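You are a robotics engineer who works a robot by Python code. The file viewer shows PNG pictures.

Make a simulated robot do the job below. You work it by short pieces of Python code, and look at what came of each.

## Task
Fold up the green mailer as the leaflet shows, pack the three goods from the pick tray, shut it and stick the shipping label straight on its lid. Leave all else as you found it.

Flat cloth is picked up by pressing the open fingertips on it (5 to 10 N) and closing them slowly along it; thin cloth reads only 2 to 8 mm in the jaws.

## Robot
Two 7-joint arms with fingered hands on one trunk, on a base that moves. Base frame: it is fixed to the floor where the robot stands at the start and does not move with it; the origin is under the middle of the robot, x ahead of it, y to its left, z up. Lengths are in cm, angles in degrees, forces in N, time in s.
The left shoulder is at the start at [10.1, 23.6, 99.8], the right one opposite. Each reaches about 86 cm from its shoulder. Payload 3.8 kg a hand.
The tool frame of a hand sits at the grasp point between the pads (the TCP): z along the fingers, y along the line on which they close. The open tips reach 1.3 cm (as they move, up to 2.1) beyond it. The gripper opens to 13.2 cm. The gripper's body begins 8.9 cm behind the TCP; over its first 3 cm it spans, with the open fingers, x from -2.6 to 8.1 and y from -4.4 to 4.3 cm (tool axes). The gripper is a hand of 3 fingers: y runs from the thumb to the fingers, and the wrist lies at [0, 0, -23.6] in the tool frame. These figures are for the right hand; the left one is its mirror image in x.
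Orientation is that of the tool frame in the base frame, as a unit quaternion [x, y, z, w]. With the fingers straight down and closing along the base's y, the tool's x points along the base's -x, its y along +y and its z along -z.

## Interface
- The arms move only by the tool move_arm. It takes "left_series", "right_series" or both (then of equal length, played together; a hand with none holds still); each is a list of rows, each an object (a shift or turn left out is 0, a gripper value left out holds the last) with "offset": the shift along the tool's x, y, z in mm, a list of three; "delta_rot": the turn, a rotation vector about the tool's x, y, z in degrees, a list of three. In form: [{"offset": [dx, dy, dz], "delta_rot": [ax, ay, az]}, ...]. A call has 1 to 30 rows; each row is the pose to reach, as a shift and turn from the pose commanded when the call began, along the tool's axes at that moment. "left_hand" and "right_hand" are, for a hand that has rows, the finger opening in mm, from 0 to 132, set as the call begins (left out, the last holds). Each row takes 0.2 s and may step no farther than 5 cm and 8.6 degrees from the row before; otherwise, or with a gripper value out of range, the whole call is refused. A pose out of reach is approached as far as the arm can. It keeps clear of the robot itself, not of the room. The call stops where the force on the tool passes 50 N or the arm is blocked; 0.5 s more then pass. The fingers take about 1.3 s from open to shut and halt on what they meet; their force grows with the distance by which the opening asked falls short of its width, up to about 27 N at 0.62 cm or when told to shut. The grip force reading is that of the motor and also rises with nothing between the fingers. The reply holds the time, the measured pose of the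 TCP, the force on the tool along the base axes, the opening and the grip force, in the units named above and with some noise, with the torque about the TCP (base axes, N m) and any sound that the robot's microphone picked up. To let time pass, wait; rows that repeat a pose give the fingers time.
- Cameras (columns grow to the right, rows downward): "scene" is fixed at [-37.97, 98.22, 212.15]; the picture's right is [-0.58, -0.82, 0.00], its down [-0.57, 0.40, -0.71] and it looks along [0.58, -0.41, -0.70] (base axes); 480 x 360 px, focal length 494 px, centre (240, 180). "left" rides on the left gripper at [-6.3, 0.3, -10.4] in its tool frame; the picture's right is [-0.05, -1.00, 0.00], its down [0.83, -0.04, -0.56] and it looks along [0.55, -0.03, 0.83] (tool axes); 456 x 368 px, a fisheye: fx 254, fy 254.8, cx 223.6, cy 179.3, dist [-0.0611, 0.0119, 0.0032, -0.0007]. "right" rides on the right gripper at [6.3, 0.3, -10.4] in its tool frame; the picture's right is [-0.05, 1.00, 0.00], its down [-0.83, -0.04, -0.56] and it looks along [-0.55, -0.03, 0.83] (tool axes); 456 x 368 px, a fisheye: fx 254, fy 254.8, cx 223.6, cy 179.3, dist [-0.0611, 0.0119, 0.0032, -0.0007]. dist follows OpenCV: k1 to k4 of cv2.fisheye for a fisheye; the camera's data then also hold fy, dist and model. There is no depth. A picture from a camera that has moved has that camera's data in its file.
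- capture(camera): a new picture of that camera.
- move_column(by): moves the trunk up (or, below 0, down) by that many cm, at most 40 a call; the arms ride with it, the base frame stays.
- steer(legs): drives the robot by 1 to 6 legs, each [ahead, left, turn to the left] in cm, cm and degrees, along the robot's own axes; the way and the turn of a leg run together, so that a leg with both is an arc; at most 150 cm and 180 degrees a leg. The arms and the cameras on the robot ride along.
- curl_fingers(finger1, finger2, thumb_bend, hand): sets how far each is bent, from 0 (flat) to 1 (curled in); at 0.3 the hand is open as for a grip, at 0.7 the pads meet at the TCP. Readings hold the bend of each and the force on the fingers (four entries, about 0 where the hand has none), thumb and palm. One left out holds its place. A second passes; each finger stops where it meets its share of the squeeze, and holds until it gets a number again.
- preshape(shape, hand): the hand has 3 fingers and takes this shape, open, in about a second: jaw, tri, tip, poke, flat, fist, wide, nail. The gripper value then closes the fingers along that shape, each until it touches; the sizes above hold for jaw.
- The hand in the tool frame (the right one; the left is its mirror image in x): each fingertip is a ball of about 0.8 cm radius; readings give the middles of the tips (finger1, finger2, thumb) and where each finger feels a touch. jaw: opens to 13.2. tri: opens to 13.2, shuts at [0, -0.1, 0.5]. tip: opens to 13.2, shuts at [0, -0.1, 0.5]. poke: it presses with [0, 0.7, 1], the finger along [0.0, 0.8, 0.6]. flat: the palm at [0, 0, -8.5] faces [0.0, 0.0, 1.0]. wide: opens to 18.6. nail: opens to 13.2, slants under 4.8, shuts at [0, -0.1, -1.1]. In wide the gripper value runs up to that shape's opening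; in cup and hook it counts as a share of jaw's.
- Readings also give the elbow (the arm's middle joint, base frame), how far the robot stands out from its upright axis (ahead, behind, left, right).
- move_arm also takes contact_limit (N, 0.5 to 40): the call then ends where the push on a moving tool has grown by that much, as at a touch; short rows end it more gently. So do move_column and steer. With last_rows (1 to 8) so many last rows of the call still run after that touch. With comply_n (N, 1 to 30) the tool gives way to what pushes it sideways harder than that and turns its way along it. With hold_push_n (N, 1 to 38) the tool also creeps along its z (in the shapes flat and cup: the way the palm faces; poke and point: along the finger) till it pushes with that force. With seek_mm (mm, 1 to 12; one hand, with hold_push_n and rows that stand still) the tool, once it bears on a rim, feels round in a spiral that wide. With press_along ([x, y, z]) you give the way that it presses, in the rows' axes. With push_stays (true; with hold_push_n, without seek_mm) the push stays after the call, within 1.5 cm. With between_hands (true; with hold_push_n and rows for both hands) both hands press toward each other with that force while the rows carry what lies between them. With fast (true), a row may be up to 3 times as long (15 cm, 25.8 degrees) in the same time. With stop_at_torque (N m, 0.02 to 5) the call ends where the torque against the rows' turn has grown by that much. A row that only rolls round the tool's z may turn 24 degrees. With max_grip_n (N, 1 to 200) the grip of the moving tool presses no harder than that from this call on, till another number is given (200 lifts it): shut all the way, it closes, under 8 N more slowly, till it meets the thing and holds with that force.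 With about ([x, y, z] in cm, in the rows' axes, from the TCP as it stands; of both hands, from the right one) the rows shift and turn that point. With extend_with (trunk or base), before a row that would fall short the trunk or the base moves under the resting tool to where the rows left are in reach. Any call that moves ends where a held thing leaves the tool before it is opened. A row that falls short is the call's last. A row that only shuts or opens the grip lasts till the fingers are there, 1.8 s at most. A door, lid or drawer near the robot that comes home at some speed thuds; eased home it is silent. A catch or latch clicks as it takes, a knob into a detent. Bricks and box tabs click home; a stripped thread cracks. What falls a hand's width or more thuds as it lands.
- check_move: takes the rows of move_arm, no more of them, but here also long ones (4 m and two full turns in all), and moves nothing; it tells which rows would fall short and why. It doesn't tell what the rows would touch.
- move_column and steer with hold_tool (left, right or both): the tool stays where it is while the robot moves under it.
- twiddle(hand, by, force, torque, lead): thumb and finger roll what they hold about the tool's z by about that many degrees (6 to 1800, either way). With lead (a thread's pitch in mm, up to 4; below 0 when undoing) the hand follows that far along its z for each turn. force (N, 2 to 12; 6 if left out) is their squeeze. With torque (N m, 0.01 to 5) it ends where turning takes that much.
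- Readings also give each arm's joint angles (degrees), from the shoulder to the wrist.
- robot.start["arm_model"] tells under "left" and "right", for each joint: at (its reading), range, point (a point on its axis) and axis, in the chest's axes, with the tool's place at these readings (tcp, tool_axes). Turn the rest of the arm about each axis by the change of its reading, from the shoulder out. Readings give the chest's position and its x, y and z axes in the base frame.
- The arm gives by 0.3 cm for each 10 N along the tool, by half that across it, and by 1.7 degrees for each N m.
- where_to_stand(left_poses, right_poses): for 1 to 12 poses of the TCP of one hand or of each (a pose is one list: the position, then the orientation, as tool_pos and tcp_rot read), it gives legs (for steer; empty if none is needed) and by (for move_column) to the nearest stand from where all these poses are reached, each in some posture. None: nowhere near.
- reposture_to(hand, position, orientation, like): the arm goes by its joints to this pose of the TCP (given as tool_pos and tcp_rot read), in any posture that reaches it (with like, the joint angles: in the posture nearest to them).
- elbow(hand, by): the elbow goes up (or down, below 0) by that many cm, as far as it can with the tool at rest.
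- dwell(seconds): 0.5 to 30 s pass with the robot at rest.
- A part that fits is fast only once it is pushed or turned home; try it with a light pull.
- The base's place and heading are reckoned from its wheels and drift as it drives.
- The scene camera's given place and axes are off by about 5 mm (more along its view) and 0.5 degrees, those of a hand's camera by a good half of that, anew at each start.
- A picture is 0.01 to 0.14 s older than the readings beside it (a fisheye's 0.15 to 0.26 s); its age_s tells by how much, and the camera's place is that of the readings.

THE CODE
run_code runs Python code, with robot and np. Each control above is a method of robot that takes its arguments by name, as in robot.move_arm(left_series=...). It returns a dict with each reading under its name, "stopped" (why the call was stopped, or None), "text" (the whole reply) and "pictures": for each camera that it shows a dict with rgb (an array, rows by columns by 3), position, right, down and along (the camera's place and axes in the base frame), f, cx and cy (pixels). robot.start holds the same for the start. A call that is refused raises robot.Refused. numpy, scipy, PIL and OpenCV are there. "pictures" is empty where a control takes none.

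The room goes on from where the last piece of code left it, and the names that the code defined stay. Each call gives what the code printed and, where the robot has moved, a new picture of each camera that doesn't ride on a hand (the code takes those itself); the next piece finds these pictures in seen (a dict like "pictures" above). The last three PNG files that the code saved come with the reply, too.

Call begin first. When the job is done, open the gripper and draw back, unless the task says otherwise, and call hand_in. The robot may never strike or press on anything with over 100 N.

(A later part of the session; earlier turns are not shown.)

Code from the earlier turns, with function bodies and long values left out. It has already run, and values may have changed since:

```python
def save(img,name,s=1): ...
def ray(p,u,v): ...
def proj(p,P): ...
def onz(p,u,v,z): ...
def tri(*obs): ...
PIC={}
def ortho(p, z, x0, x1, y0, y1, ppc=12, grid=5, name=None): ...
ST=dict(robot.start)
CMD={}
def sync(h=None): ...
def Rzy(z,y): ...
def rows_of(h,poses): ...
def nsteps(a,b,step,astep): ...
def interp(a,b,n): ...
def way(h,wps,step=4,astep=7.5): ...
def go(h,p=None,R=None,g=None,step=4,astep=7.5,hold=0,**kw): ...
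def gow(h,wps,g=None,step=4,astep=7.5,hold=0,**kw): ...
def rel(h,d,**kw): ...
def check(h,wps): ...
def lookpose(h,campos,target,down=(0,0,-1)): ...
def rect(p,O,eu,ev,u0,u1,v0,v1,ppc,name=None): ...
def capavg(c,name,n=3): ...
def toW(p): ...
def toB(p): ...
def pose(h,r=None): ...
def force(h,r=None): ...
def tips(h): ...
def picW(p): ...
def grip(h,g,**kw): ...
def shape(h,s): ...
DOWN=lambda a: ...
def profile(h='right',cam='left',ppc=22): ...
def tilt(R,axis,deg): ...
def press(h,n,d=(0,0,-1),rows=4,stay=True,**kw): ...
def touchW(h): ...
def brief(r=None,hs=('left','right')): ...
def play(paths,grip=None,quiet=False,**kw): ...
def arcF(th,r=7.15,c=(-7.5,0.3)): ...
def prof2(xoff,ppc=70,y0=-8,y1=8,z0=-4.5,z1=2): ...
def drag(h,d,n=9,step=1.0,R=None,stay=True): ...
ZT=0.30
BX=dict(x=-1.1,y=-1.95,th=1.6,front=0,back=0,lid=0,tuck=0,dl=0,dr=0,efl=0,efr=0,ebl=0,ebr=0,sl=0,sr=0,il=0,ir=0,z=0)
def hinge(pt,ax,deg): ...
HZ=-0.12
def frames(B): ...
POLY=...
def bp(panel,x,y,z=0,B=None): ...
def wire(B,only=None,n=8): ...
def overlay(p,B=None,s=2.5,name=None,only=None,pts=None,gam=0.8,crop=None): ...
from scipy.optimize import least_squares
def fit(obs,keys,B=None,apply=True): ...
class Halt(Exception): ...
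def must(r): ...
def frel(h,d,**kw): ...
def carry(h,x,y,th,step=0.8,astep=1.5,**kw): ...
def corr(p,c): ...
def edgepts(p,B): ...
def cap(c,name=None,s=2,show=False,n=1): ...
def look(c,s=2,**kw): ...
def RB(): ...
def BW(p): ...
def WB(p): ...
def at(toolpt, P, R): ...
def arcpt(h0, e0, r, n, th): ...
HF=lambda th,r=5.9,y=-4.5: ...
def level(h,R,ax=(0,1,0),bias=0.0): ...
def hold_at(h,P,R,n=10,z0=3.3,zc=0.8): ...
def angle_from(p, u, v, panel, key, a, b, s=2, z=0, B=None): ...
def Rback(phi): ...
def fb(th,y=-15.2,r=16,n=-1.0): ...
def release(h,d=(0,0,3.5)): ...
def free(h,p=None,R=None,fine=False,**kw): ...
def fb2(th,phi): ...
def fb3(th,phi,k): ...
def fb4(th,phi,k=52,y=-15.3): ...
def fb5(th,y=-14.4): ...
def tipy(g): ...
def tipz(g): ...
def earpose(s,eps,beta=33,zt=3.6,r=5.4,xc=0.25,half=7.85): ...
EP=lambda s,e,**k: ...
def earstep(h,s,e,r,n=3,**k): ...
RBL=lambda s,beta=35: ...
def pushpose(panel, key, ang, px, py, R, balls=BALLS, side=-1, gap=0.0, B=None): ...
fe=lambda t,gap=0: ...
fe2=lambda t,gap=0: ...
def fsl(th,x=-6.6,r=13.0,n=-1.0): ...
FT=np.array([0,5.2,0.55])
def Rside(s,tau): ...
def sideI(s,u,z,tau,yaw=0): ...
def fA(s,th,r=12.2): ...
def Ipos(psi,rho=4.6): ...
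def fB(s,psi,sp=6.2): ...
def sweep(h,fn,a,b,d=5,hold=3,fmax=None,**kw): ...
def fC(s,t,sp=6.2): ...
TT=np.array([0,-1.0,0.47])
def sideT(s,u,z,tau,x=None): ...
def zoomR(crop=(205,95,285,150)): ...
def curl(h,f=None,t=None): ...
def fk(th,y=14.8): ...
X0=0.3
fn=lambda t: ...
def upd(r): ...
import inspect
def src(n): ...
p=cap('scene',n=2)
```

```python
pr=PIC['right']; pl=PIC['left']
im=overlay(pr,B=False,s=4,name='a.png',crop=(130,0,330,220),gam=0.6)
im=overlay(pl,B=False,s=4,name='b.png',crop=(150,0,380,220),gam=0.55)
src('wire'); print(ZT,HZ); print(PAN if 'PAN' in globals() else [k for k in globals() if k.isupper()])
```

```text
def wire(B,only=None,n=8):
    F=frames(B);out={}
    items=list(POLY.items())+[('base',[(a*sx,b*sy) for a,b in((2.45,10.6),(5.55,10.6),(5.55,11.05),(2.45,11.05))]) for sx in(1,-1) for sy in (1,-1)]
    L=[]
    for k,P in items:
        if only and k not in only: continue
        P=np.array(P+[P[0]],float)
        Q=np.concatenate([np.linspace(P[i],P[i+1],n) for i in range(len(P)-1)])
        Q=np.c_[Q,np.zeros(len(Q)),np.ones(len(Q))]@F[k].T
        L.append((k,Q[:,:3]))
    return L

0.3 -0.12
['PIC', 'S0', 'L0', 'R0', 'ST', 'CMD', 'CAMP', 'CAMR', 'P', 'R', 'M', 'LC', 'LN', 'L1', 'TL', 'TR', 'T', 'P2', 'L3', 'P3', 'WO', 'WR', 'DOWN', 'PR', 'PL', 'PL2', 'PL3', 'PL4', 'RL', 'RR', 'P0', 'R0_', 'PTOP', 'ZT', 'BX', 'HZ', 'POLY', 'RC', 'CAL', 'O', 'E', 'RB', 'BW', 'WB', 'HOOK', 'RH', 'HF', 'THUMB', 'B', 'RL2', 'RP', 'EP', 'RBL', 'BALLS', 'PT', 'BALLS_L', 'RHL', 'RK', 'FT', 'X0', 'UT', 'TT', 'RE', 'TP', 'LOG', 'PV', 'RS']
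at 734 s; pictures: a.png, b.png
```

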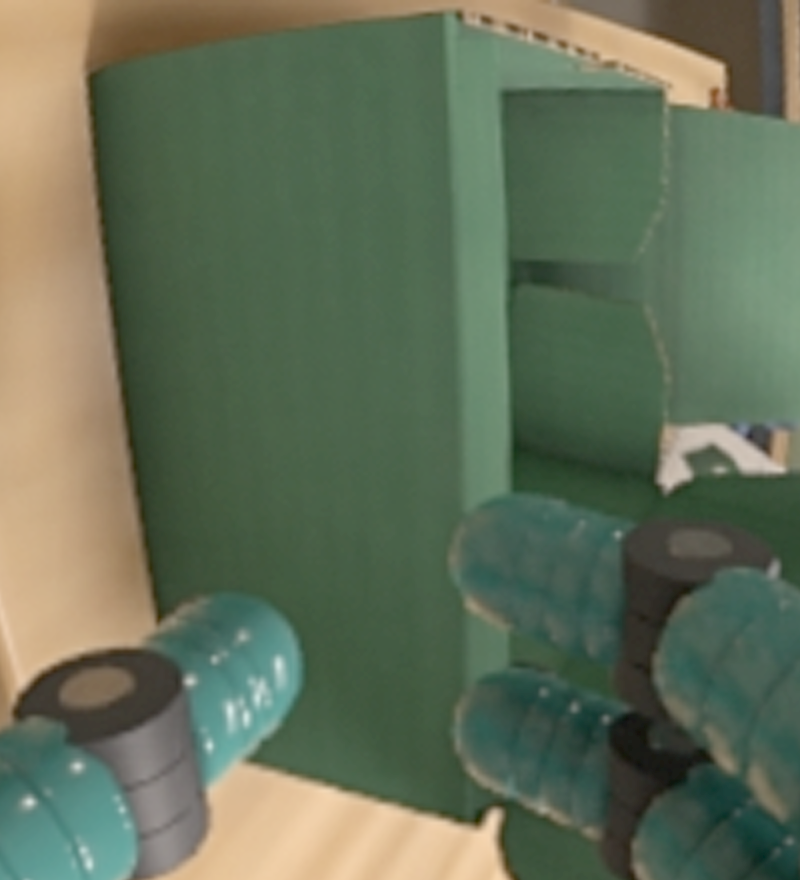

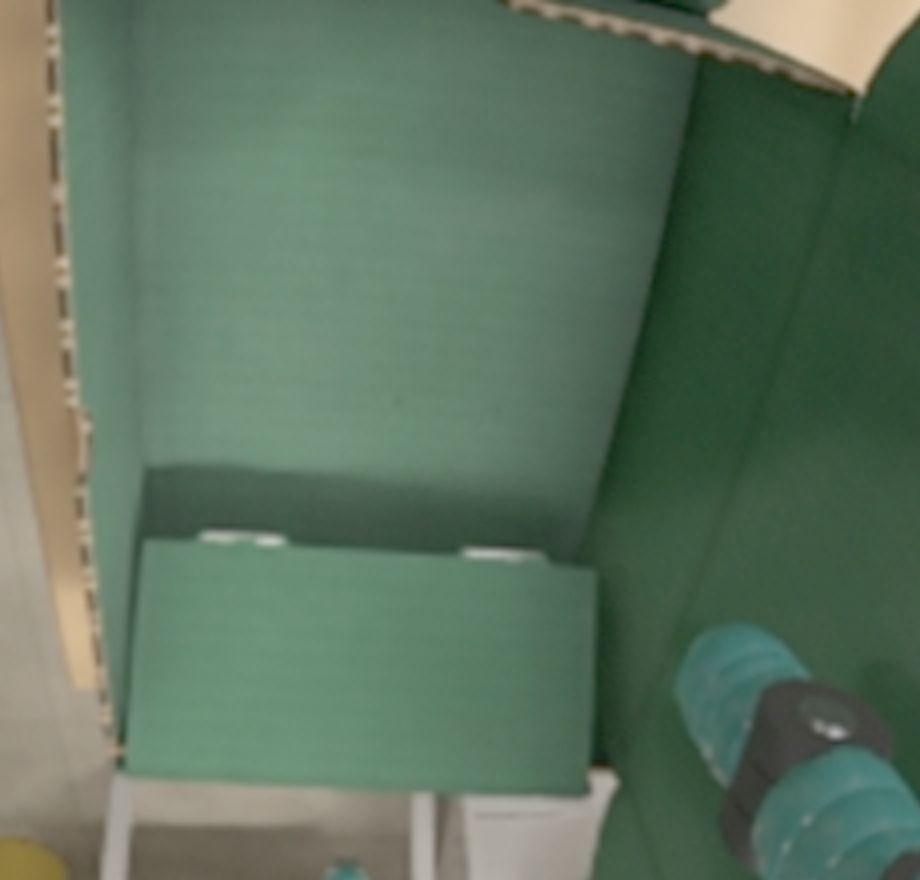

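```python
print(POLY)
def fitz(obs,keys,B=None,apply=True):
    B=B or BX
    def f(v):
        b=dict(B); b.update(zip(keys,v)); F=frames(b); out=[]
        for p,s,items in obs:
            for (k,x,y,z),(u,v_) in items:
                out+=list(proj(p,(F[k]@np.array([x,y,z,1.]))[:3])-(np.array([u,v_])+0.5)/s+0.5)
        return np.array(out)
    r=least_squares(f,[B[k] for k in keys])
    print({k:round(float(v),2) for k,v in zip(keys,r.x)},'res px',r.fun.round(1))
    if apply: B.update(zip(keys,map(float,r.x)))
BX.update(sr=85,ir=150)
fitz([(pr,4,[(('sr',-7.5,-11.45,-0.28),(608,75)),(('sr',-7.5,-19,-0.28),(970,12)),(('sr',7.5,-19,-0.28),(995,822))]),
      (pl,4,[(('ir',-7.3,-26.75,-0.28),(743,541)),(('ir',7.3,-26.75,-0.28),(1197,570))])],['x','y','th','sr','ir'],apply=False)
```

```text
{'base': [(-7.62, -11.45), (7.62, -11.45), (7.62, 11.45), (-7.62, 11.45)], 'front': [(-7.62, -11.2), (-14.97, -11.2), (-14.97, -1.1), (-14.2, -0.8), (-13.9, 0), (-14.2, 0.8), (-14.97, 1.1), (-14.97, 11.2), (-7.62, 11.2)], 'back': [(7.62, -11.2), (15.1, -11.2), (15.1, 11.2), (7.62, 11.2)], 'lid': [(15.1, -10.4), (29.9, -10.4), (29.9, 10.4), (15.1, 10.4)], 'tuck': [(29.9, -9.95), (34.6, -9.95), (36, -9.35), (36.6, -7.95), (36.6, 7.95), (36, 9.35), (34.6, 9.95), (29.9, 9.95)], 'dl': [(15.3, 10.4), (15.6, 11.6), (16.5, 13.0), (18.5, 15.0), (21.7, 17.0), (27, 17.0), (29.1, 10.4)], 'ebl': [(7.95, 11.2), (7.95, 17.9), (8.4, 18.35), (13.2, 18.35), (14.45, 16), (14.75, 11.2)], 'efl': [(-7.95, 11.2), (-7.95, 17.9), (-8.4, 18.35), (-13.2, 18.35), (-14.45, 16), (-14.75, 11.2)], 'sl': [(-7.7, 11.45), (-7.7, 19), (7.7, 19), (7.7, 11.45)], 'il': [(-7.3, 19.65), (-7.05, 26.9), (7.05, 26.9), (7.3, 19.65)], 'dr': [(15.3, -10.4), (15.6, -11.6), (16.5, -13.0), (18.5, -15.0), (21.7, -17.0), (27, -17.0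), (29.1, -10.4)], 'ebr': [(7.95, -11.2), (7.95, -17.9), (8.4, -18.35), (13.2, -18.35), (14.45, -16), (14.75, -11.2)], 'efr': [(-7.95, -11.2), (-7.95, -17.9), (-8.4, -18.35), (-13.2, -18.35), (-14.45, -16), (-14.75, -11.2)], 'sr': [(-7.7, -11.45), (-7.7, -19), (7.7, -19), (7.7, -11.45)], 'ir': [(-7.3, -19.65), (-7.05, -26.9), (7.05, -26.9), (7.3, -19.65)]}
{'x': -7.44, 'y': -12.96, 'th': -3.1, 'sr': 85.71, 'ir': 147.27} res px [-0.3  0.4  0.   2.1 -2.1  1.  -2.7 -2.2 -3.1 -1.2]
at 734 s; pictures: none, as the robot has not moved
```

```python
BX.update(x=-7.35,y=-12.9,th=-2.8,sr=86,ir=148)
Rr=Rside(-1,65)
TH18=np.array([0,-1.8,0.42])
free('right',*at(TH18,(0,-14.5,7.8),Rr))
free('right',*at(TH18,(0,-12.95,7.0),Rr),fine=True)
print([WB(t).round(2) for t in tips('right')])
ps=way('right',[at(TH18,(0,-12.95,5.3),Rr)],0.3)
r=upd(robot.move_arm(right_series=rows_of('right',ps),contact_limit=2.0)); sync('right')
brief(r,['right']); print([WB(t).round(2) for t in tips('right')])
r=press('right',8,rows=6)
print([WB(t).round(2) for t in tips('right')])
RLp=tilt(DOWN(180),(1,0,0),-40)
print(check('left',[at((0,0,0.45),(0,-2,10),RLp),at((0,0,0.45),(0,-5,3.5),RLp),at((0,0,0.45),(0,-10,2.5),RLp)]))
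look('left',2,gam=0.6); look('right',2,gam=0.6)
```

```text
[array([ -1.12, -11.25,  10.15]), array([  1.19, -11.43,  10.15]), array([  0.01, -12.93,   7.06])]
R p [ -8.01 -25.45   7.52] z [ 0.04  0.91 -0.42] y [0.02 0.42 0.91] F [-0.3 -0.4  1.2] w 1.9 ff [0.7, 0.7, 0.0, 0.0] T [array([ -9.16, -24.37,   8.12]), array([ -6.82, -24.38,   8.23]), None]
  ** stopped in row 6 (right hand) the force on the tool changed by as much as was asked; the commanded pose now lies on the row's line, as far along as the tool got
STOPPED: stopped in row 6 (right hand): the force on the tool changed by as much as was asked; the commanded pose now lies on the row's line, as far along as t
[array([ -1.28, -11.42,   8.87]), array([  1.13, -11.45,   8.81]), array([ -0.06, -12.94,   5.71])]
R p [ -8.03 -25.4    7.4 ] z [ 0.04  0.91 -0.41] y [0.02 0.41 0.91] F [-0.  -0.5  5.1] w 1.88 ff [3.7, 3.7, 0.0, 0.0] T [array([ -9.19, -24.14,   8.28]), array([ -6.78, -24.28,   8.3 ]), None]
[array([ -1.29, -11.2 ,   8.92]), array([  1.15, -11.19,   8.83]), array([ -0.08, -12.89,   5.59])]
every row is in reach
left fingertips at the last pose, as now bent (base frame): [[51.6, -16.9, 81.8], [52.0, -18.7, 83.3], [63.2, -15.0, 82.6]]
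{'stopped': None, 'text': 'every row is in reach\nleft fingertips at the last pose, as now bent (base frame): [[51.6, -16.9, 81.8], [52.0, -18.7, 83.3], [63.2, -15.0, 82.6]]', 'every row is in reach': '', 'left fingertips at the last pose, as now bent (base frame)': [[51.6, -16.9, 81.8], [52.0, -18.7, 83.3], [63.2, -15.0, 82.6]], 'pictures': {}}
at 739 s; pictures: scene, left.png, right.png
```

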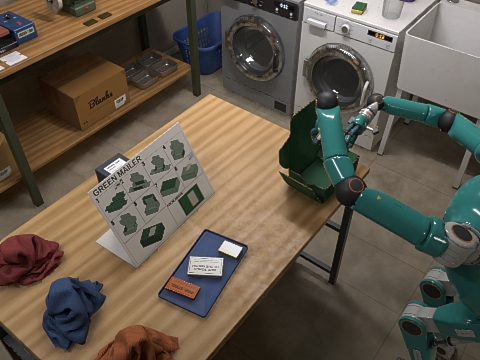

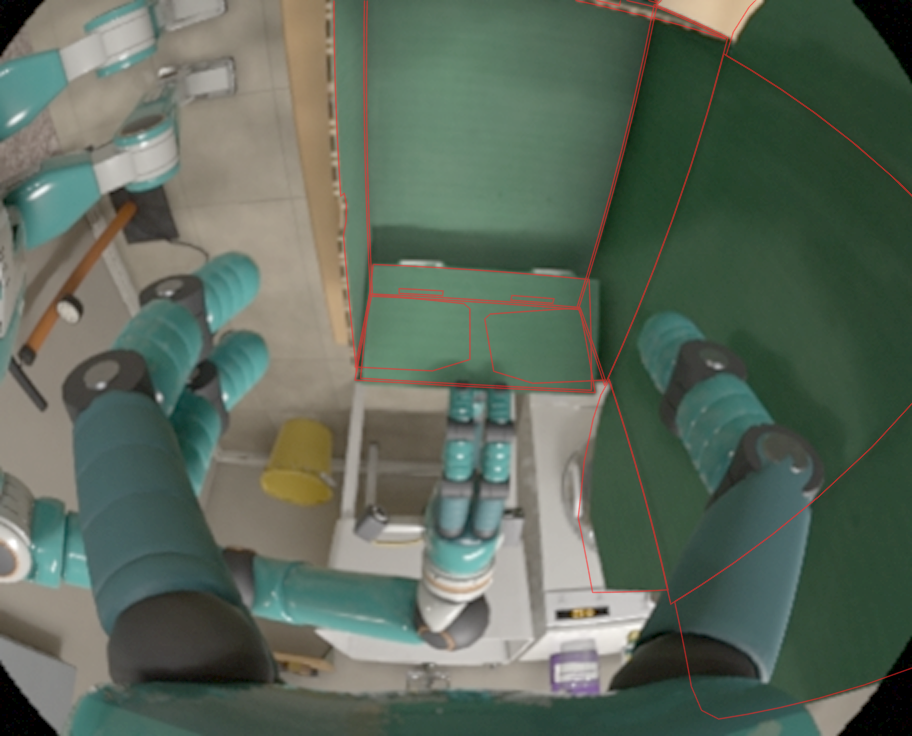

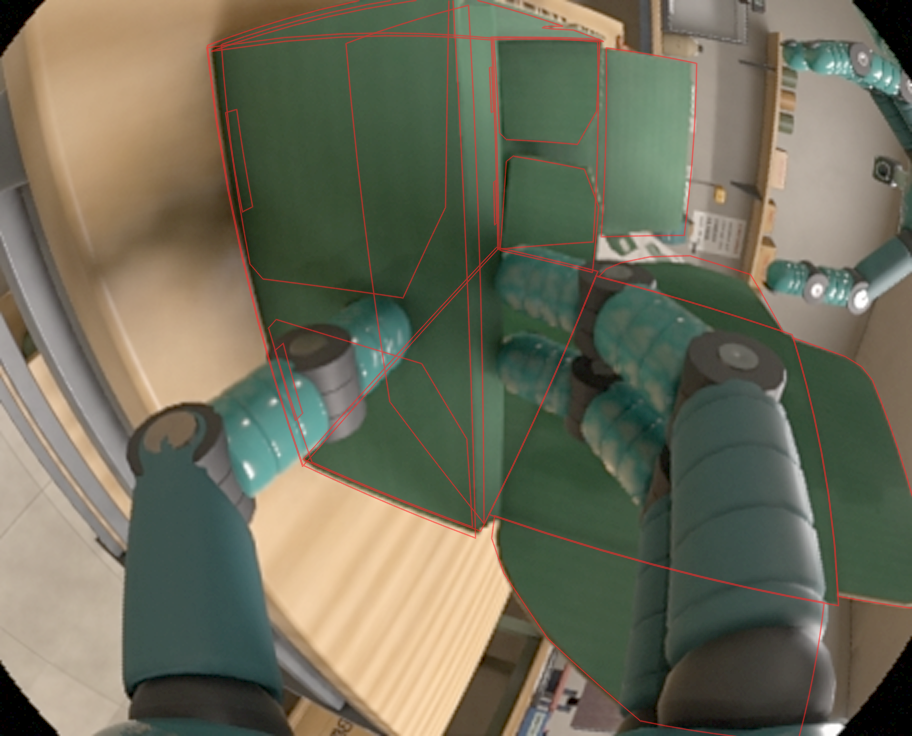

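```python
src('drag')
r=drag('right',RB().apply([0,0.35,0]),n=8,step=0.2)
print([WB(t).round(2) for t in tips('right')])
grip('left',0,n=8,quiet=True)
free('left',*at((0,0,0.45),(0,-2,11),RLp))
free('left',*at((0,0,0.45),(0,-4.5,3.0),RLp),fine=True)
brief()
print([WB(t).round(2) for t in tips('left')])
look('left',2,gam=0.6); look('right',2,gam=0.6)
```

```text
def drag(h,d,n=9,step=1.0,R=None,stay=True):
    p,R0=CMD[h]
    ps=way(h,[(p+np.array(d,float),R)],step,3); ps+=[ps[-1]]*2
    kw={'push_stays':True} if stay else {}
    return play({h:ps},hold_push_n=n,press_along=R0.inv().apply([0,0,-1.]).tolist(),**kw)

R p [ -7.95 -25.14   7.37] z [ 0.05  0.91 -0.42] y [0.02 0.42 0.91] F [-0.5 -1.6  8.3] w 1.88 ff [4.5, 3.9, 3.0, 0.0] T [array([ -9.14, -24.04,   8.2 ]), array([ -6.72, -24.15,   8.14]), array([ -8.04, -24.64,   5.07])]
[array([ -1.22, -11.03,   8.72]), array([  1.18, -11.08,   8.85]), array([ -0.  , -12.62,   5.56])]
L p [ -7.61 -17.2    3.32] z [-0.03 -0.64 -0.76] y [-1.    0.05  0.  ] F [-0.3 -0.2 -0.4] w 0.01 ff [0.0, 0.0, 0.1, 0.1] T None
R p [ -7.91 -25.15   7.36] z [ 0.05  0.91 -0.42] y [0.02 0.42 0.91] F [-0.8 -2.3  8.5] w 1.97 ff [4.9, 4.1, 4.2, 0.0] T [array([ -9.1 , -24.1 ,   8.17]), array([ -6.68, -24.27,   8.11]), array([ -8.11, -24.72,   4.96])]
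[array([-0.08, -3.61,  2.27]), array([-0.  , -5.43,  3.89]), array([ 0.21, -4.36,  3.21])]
at 750 s; pictures: scene, left.png, right.png
```

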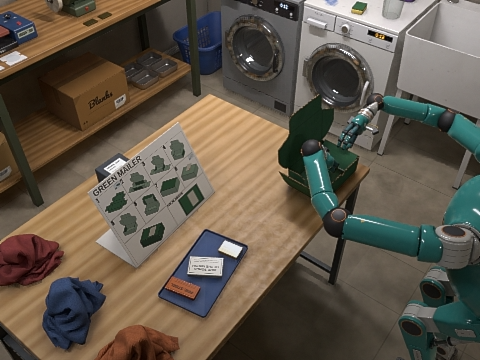

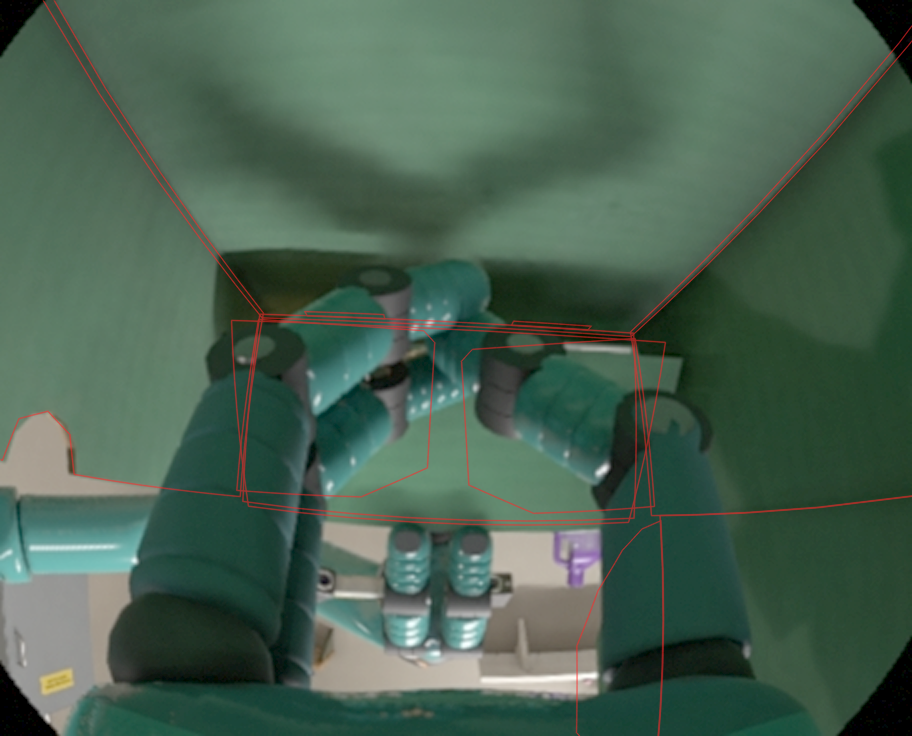

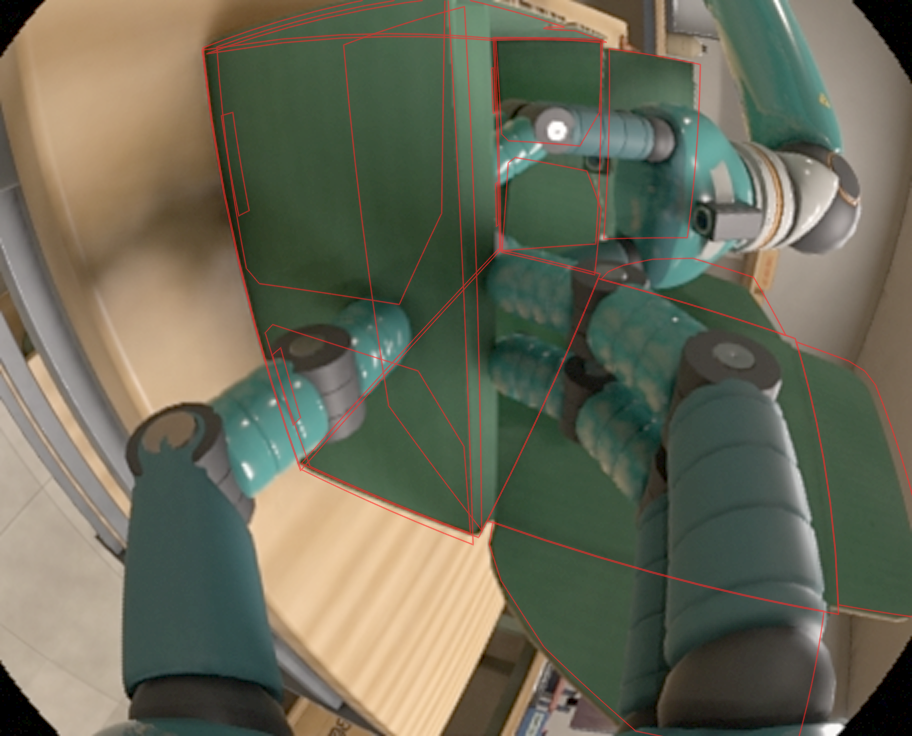

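```python
free('left',*at((0,0,0.45),(0,-5.0,2.15),RLp))
for yy in [-6.5,-7.5,-8.2,-8.6]:
    r=go('left',*at((0,0,0.45),(0,yy,2.15),RLp),step=0.5,hold=2,quiet=True)
    print(yy,'FL',force('left').round(1),'FR',force('right').round(1),[WB(t).round(2) for t in tips('left')],[WB(t).round(2) for t in tips('right')],r['stopped'])
    if r['stopped'] or np.linalg.norm(force('left'))>6: break
look('left',2,gam=0.6,B=False); look('right',2,gam=0.6)
```

```text
-6.5 FL [ 0.4  0.7 -0.1] FR [-0.1 -0.2  7.5] [array([-0.12, -5.49,  1.68]), array([-0.04, -7.32,  3.3 ]), array([ 0.17, -6.25,  2.62])] [array([ -1.15, -11.1 ,   8.67]), array([  1.25, -11.08,   8.61]), array([  0.03, -12.64,   5.5 ])] None
-7.5 FL [0.2 0.8 0.3] FR [-0.1 -0.2  7.6] [array([-0.11, -6.41,  1.62]), array([-0.03, -8.24,  3.24]), array([ 0.18, -7.17,  2.56])] [array([ -1.13, -10.94,   8.66]), array([  1.27, -10.92,   8.6 ]), array([  0.05, -12.48,   5.49])] None
-8.2 FL [ 0.6  1.8 -0.4] FR [-0.3 -0.7  7.8] [array([-0.1 , -7.14,  1.57]), array([-0.02, -8.96,  3.19]), array([ 0.19, -7.89,  2.51])] [array([ -1.16, -10.85,   8.58]), array([  1.28, -10.9 ,   8.58]), array([  0.06, -12.46,   5.47])] None
-8.6 FL [ 0.2  2.6 -0.7] FR [-0.2 -1.9  7.4] [array([-0.13, -7.37,  1.68]), array([-0.05, -9.2 ,  3.3 ]), array([ 0.16, -8.13,  2.62])] [array([ -1.15, -10.89,   8.49]), array([  1.28, -10.93,   8.55]), array([  0.05, -12.48,   5.44])] None
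at 755 s; pictures: scene, left.png, right.png
```

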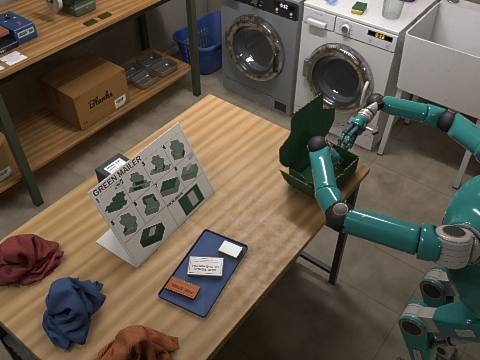

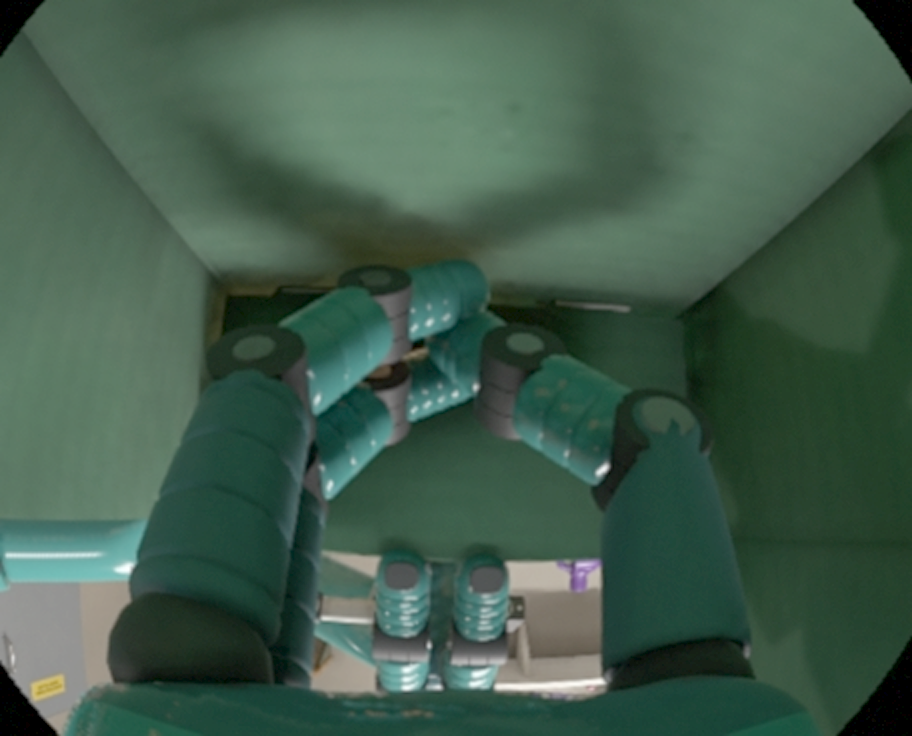

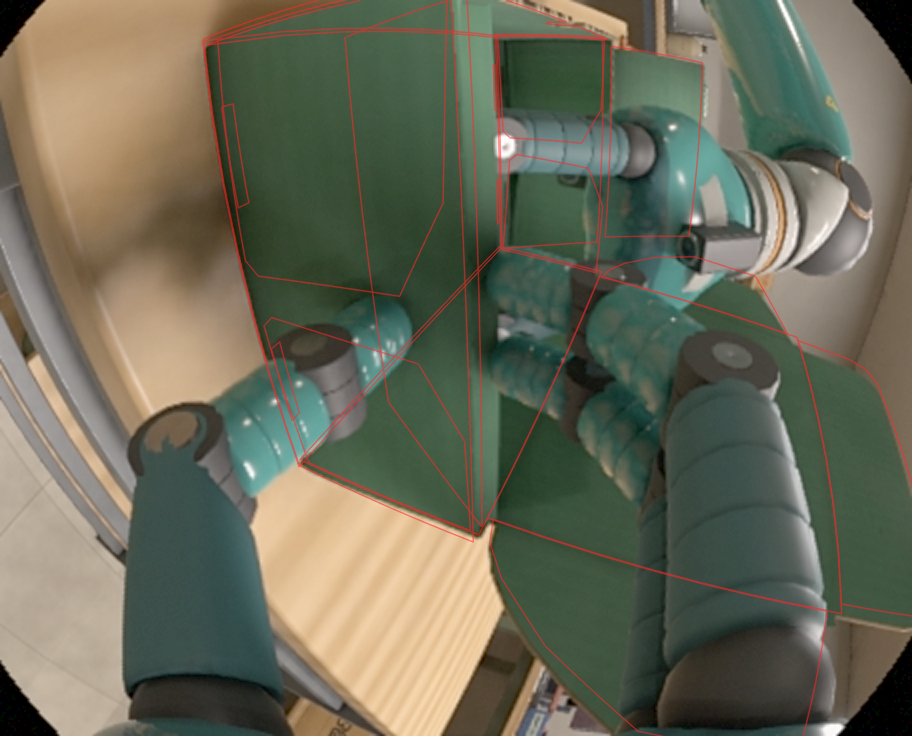

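```python
for yy in [-8.95,-9.3,-9.65,-10.0]:
    r=go('left',*at((0,0,0.45),(0,yy,2.1),RLp),step=0.5,hold=3,quiet=True)
    print(yy,'FL',force('left').round(1),'FR',force('right').round(1),[WB(t).round(2) for t in tips('left')][1],[WB(t).round(2) for t in tips('right')],r['stopped'],ST['right_finger forces'])
    if r['stopped'] or np.linalg.norm(force('left'))>7: break
look('left',2,gam=0.6,B=False); look('right',2,gam=0.6)
overlay(PIC['left'],B=False,s=6,name='a.png',crop=(90,120,370,200),gam=0.5);
```

```text
-8.95 FL [-0.9  3.6 -0.2] FR [-0.1 -1.4  7.3] [-0.03 -9.5   3.  ] [array([ -1.26, -10.9 ,   8.6 ]), array([  1.18, -10.97,   8.6 ]), array([ -0.04, -12.53,   5.49])] None [3.3, 3.3, 0.0, 0.0, 3.9, 0.0]
-9.3 FL [-0.2  4.  -0.9] FR [-0.4 -1.8  7.7] [ 0.03 -9.89  3.1 ] [array([ -1.21, -10.99,   8.58]), array([  1.18, -11.01,   8.59]), array([ -0.04, -12.56,   5.48])] None [3.5, 3.2, 0.0, 0.0, 4.6, 0.0]
-9.65 FL [-0.1  6.4 -0.8] FR [-0.4 -3.3  7.8] [  0.12 -10.1    2.87] [array([ -1.24, -11.1 ,   8.65]), array([  1.21, -11.14,   8.66]), array([ -0.01, -12.71,   5.55])] None [3.5, 3.5, 0.1, 0.0, 7.4, 0.0]
-10.0 FL [-0.5  9.8 -0.7] FR [ 0.1 -6.4  8.5] [  0.21 -10.3    2.96] [array([ -1.06, -11.3 ,   8.79]), array([  1.38, -11.34,   8.76]), array([  0.14, -12.95,   5.63])] None [3.7, 3.6, 0.0, 0.0, 9.5, 0.1]
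at 760 s; pictures: scene, left.png, right.png, a.png
```

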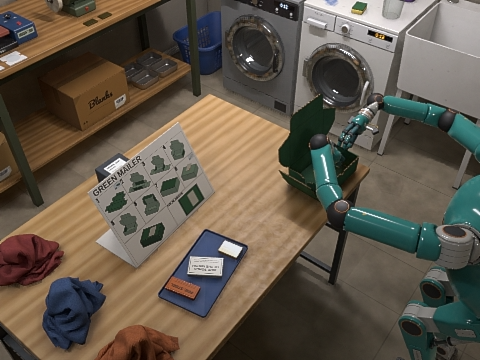

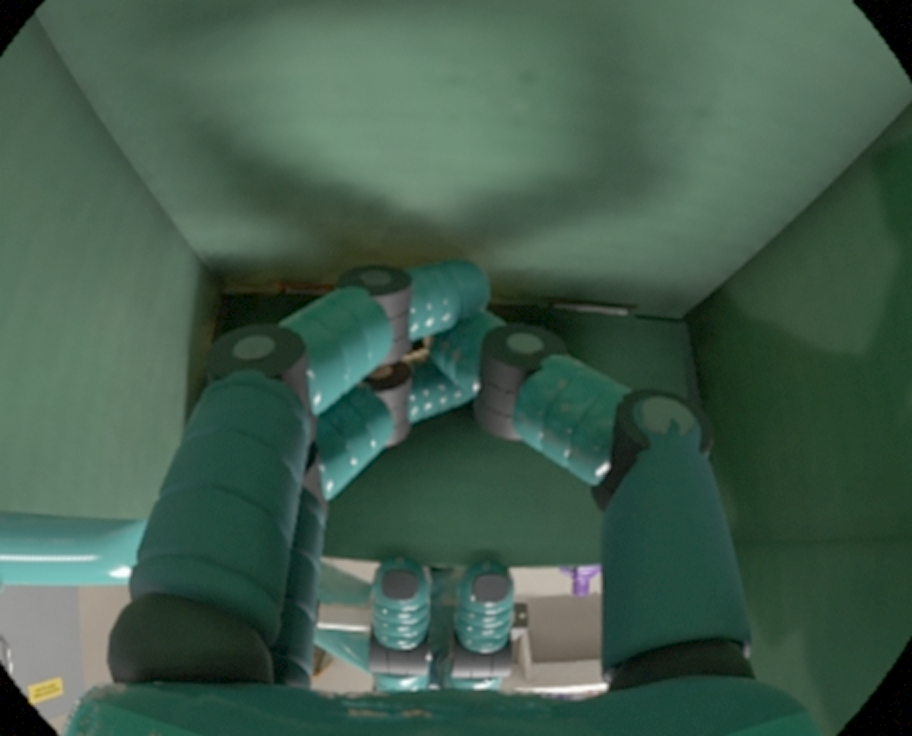

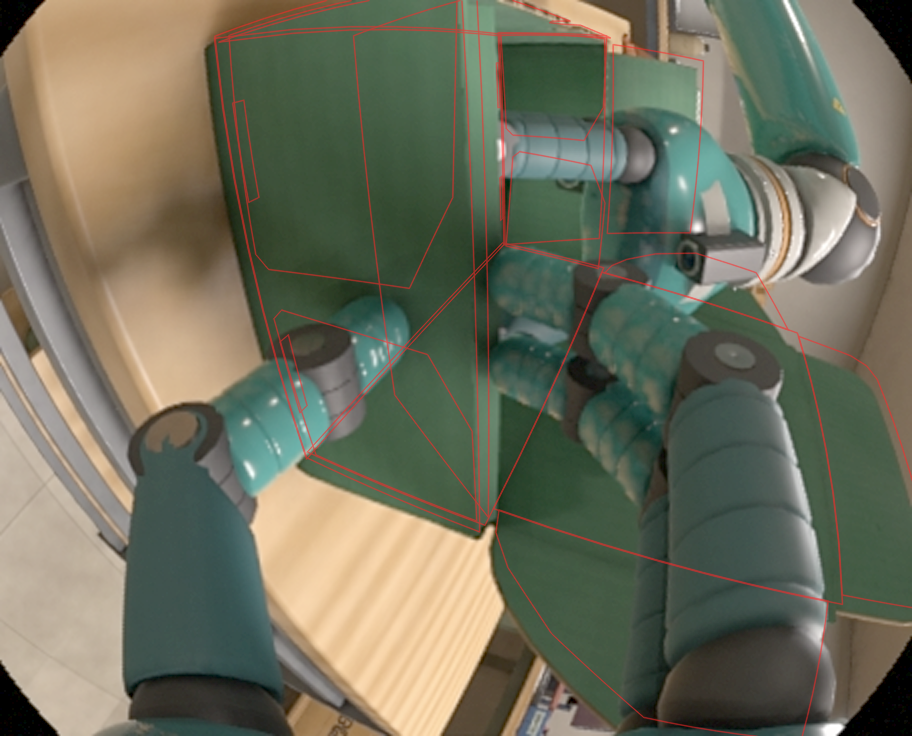

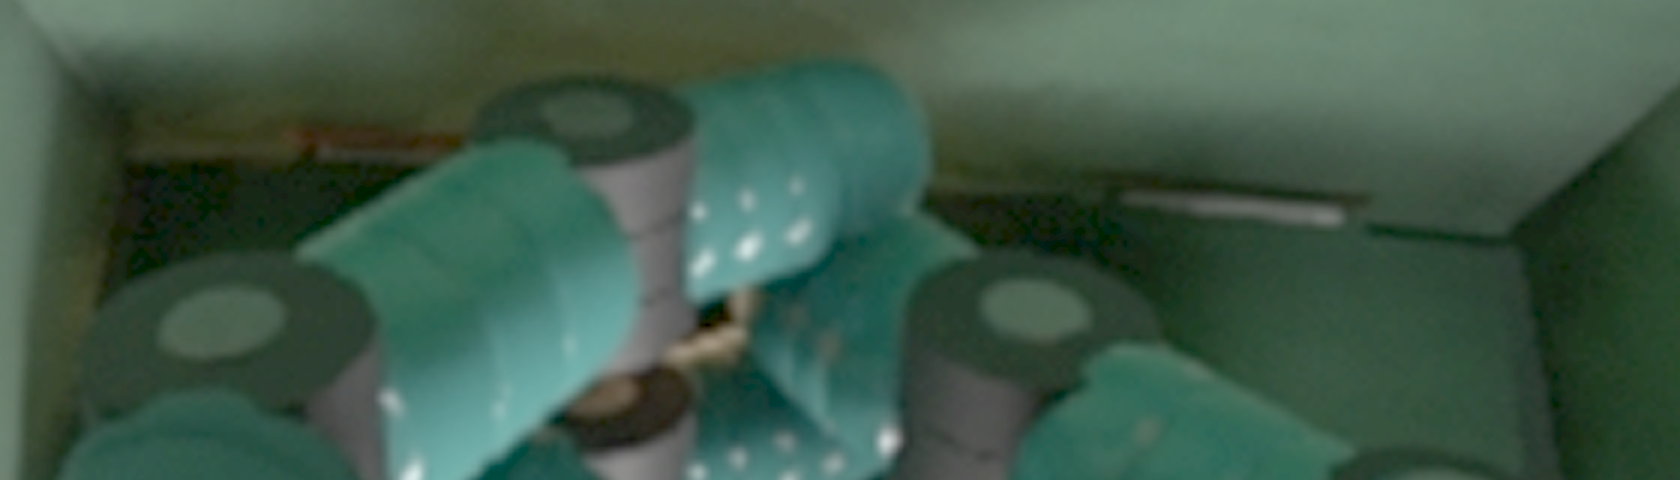

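```python
for n in [14,20]:
    r=press('right',n,rows=8)
    print(n,'FL',force('left').round(1),'FR',force('right').round(1),[WB(t).round(2) for t in tips('left')][1],[WB(t).round(2) for t in tips('right')],r['stopped'],ST['right_finger forces'])
look('left',2,gam=0.6,B=False); look('right',2,gam=0.6)
overlay(PIC['left'],B=False,s=6,name='a.png',crop=(90,120,370,200),gam=0.5);
```

```text
R p [ -8.03 -25.29   7.27] z [ 0.05  0.91 -0.42] y [0.02 0.42 0.91] F [-0.3 -7.4 12.7] w 2.08 ff [5.7, 5.4, 9.4, 0.1] T [array([ -9.18, -24.15,   8.19]), array([ -6.89, -24.28,   8.29]), array([ -7.96, -24.92,   4.93])]
14 FL [-0.6  9.3 -1. ] FR [-0.3 -7.4 12.7] [  0.2  -10.29   2.95] [array([ -1.26, -11.21,   8.7 ]), array([  1.08, -11.23,   8.67]), array([ -0.09, -12.87,   5.49])] None [5.7, 5.4, 0.0, 0.1, 9.4, 0.1]
R p [ -7.88 -25.46   6.32] z [ 0.05  0.91 -0.42] y [0.02 0.42 0.91] F [-1.2 -8.  16.1] w 2.11 ff [11.6, 11.5, 21.7, 0.0] T [array([ -9.01, -24.07,   7.96]), array([ -6.72, -24.25,   7.99]), array([ -7.79, -24.99,   4.88])]
20 FL [-0.2  9.2 -1.1] FR [-1.2 -8.  16.1] [  0.2  -10.3    2.95] [array([ -1.05, -10.9 ,   8.19]), array([  1.25, -10.9 ,   8.26]), array([  0.05, -13.02,   5.48])] None [11.6, 11.5, 0.0, 0.1, 21.7, 0.0]
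at 764 s; pictures: scene, left.png, right.png, a.png
```

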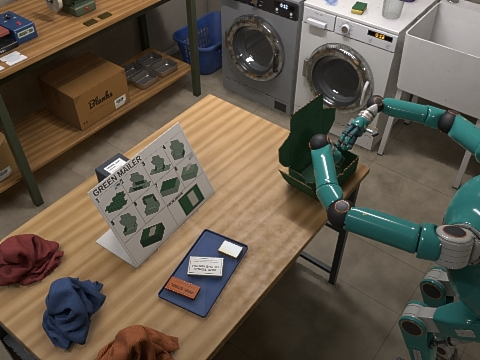

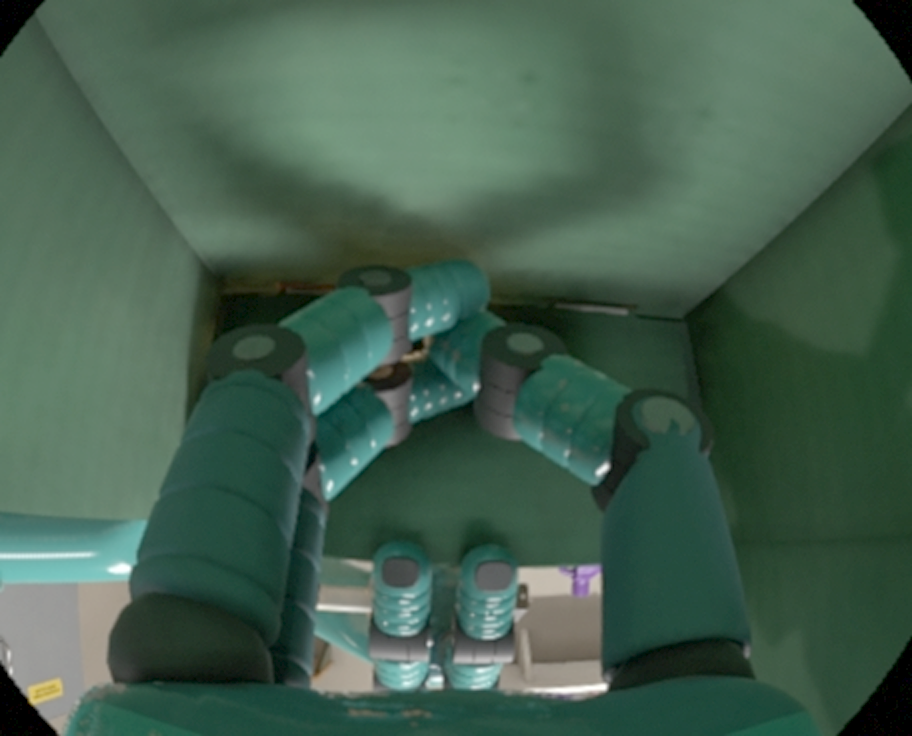

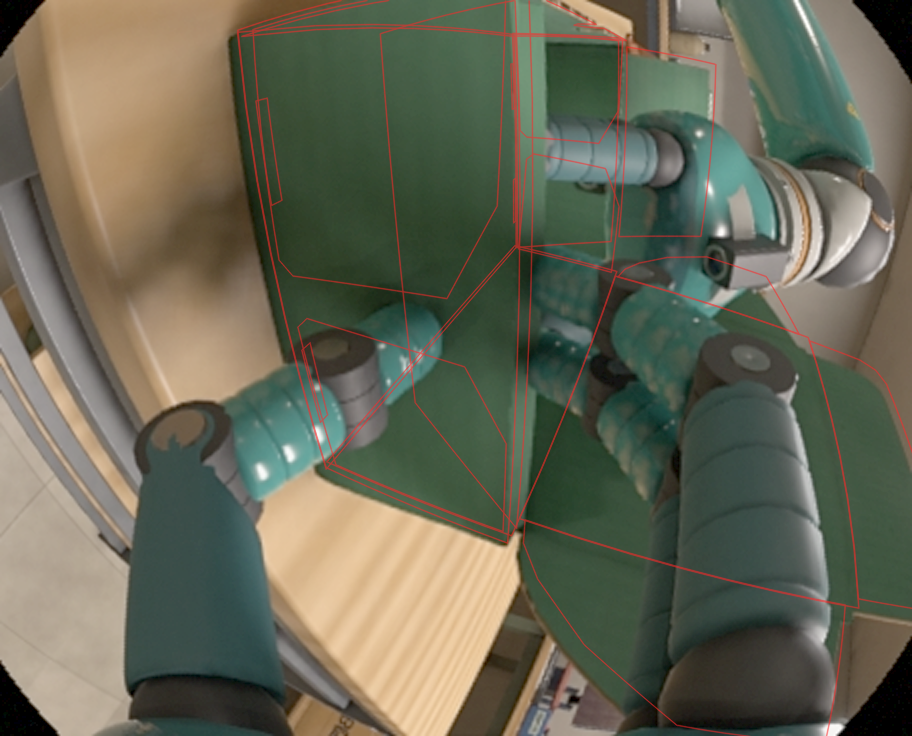

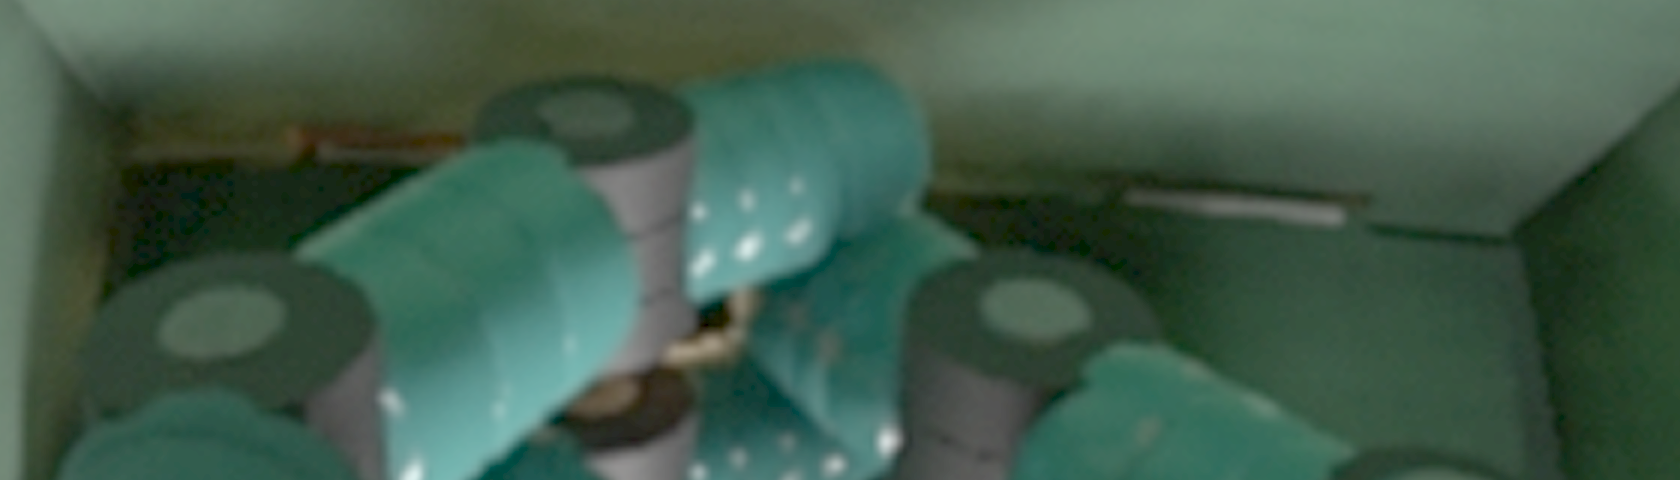

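```python
pl=PIC['left']; pr=PIC['right']
def px(u,v,s=6,c=(90,120)): return ((u+0.5)/s-0.5+c[0],(v+0.5)/s-0.5+c[1])
def onplane(p,u,v,ax,val):
    o,d=ray(p,u,v); o=WB(o); d=RB().inv().apply(d); t=(val-o[ax])/d[ax]; return (o+t*d).round(2)
print('cam',WB(pl['position']))
for n,q in dict(slot_in_R=(1368,198),slot_in_L=(1108,180),slotF=(295,126),cornerB=(1510,232),darkB=(1500,236),darkA=(1370,226)).items():
    print(n,onplane(pl,*px(*q),2,0.3))
for n,q in dict(tabtip=(1340,206),tabroot=(1340,227),flapedge=(1375,235),flapedge2=(1505,246),flapF=(125,168)).items():
    print(n,onplane(pl,*px(*q),1,-11.08))
fitz([(pr,2,[(('sr',-7.7,-11.45,-0.28),(229,40)),(('sr',7.7,-11.45,-0.28),(316,472)),(('sr',7.7,-19,-0.28),(506,545))])],['x','y','th','sr'],apply=False)
overlay(pr,B=False,s=6,name='a.png',crop=(220,0,340,120),gam=0.6);
overlay(pr,B=False,s=6,name='b.png',crop=(200,200,320,300),gam=0.6);
```

```text
cam [-0.29  2.12  6.55]
slot_in_R [  5.83 -11.42   0.3 ]
slot_in_L [  3.   -11.51   0.3 ]
slotF [ -5.15 -11.14   0.3 ]
cornerB [  7.85 -11.94   0.3 ]
darkB [  7.78 -12.08   0.3 ]
darkA [  6.14 -12.14   0.3 ]
tabtip [  5.35 -11.08   0.57]
tabroot [  5.32 -11.08   0.8 ]
flapedge [  5.71 -11.08   0.86]
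flapedge2 [  7.26 -11.08   0.85]
flapF [ -6.95 -11.08   0.82]
{'x': -7.16, 'y': -12.97, 'th': -2.91, 'sr': 88.64} res px [-0.2 -1.6  2.6  2.1  0.5  0.3]
at 764 s; pictures: a.png, b.png
```

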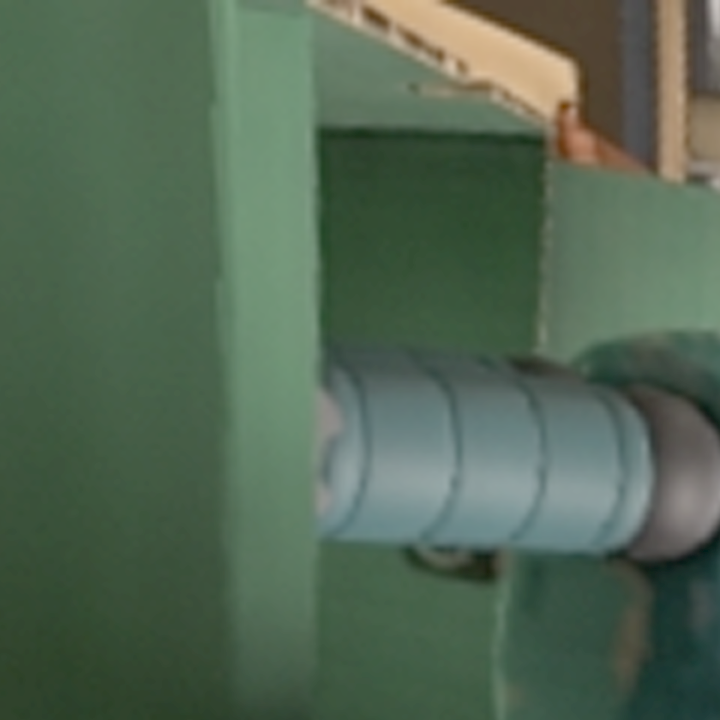

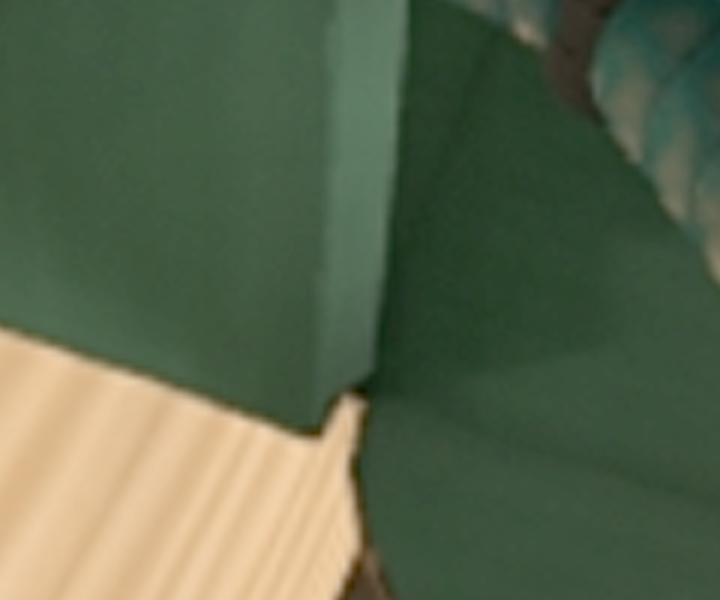

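```python
BX.update(x=-7.2,y=-13.0,th=-2.9,sr=89,ir=180)
# ease the left push first to ~5 N
r=go('left',CMD['left'][0]+RB().apply([0,0.3,0]),step=0.3,hold=2)
r=release('right',(0,0,1.6)); brief(r,['right'])
print([WB(t).round(2) for t in tips('right')], [WB(t).round(2) for t in tips('left')])
look('right',2,gam=0.6)
p=cap('left',n=3); overlay(p,B=False,s=6,name='a.png',crop=(90,120,370,200),gam=0.5);
```

```text
L p [ -7.77 -22.04   2.46] z [-0.03 -0.64 -0.77] y [-1.    0.05  0.  ] F [ 1.3  3.9 -0.8] w 0.01 ff [0.1, 0.0, 0.0, 0.0] T None
R p [ -7.81 -25.34   6.83] z [ 0.05  0.9  -0.44] y [0.02 0.44 0.9 ] F [ 0.1 -5.5  4.2] w 1.99 ff [6.0, 6.0, 15.9, 0.0] T [array([ -8.95, -24.15,   8.05]), array([ -6.64, -24.29,   8.08]), array([ -7.53, -24.94,   4.81])]
[array([ -1.17, -10.88,   8.31]), array([  1.18, -10.93,   8.37]), array([  0.02, -12.88,   5.43])] [array([-0.12, -8.34,  1.43]), array([  0.05, -10.19,   2.96]), array([ 0.17, -9.1 ,  2.36])]
at 766 s; pictures: scene, right.png, a.png
```

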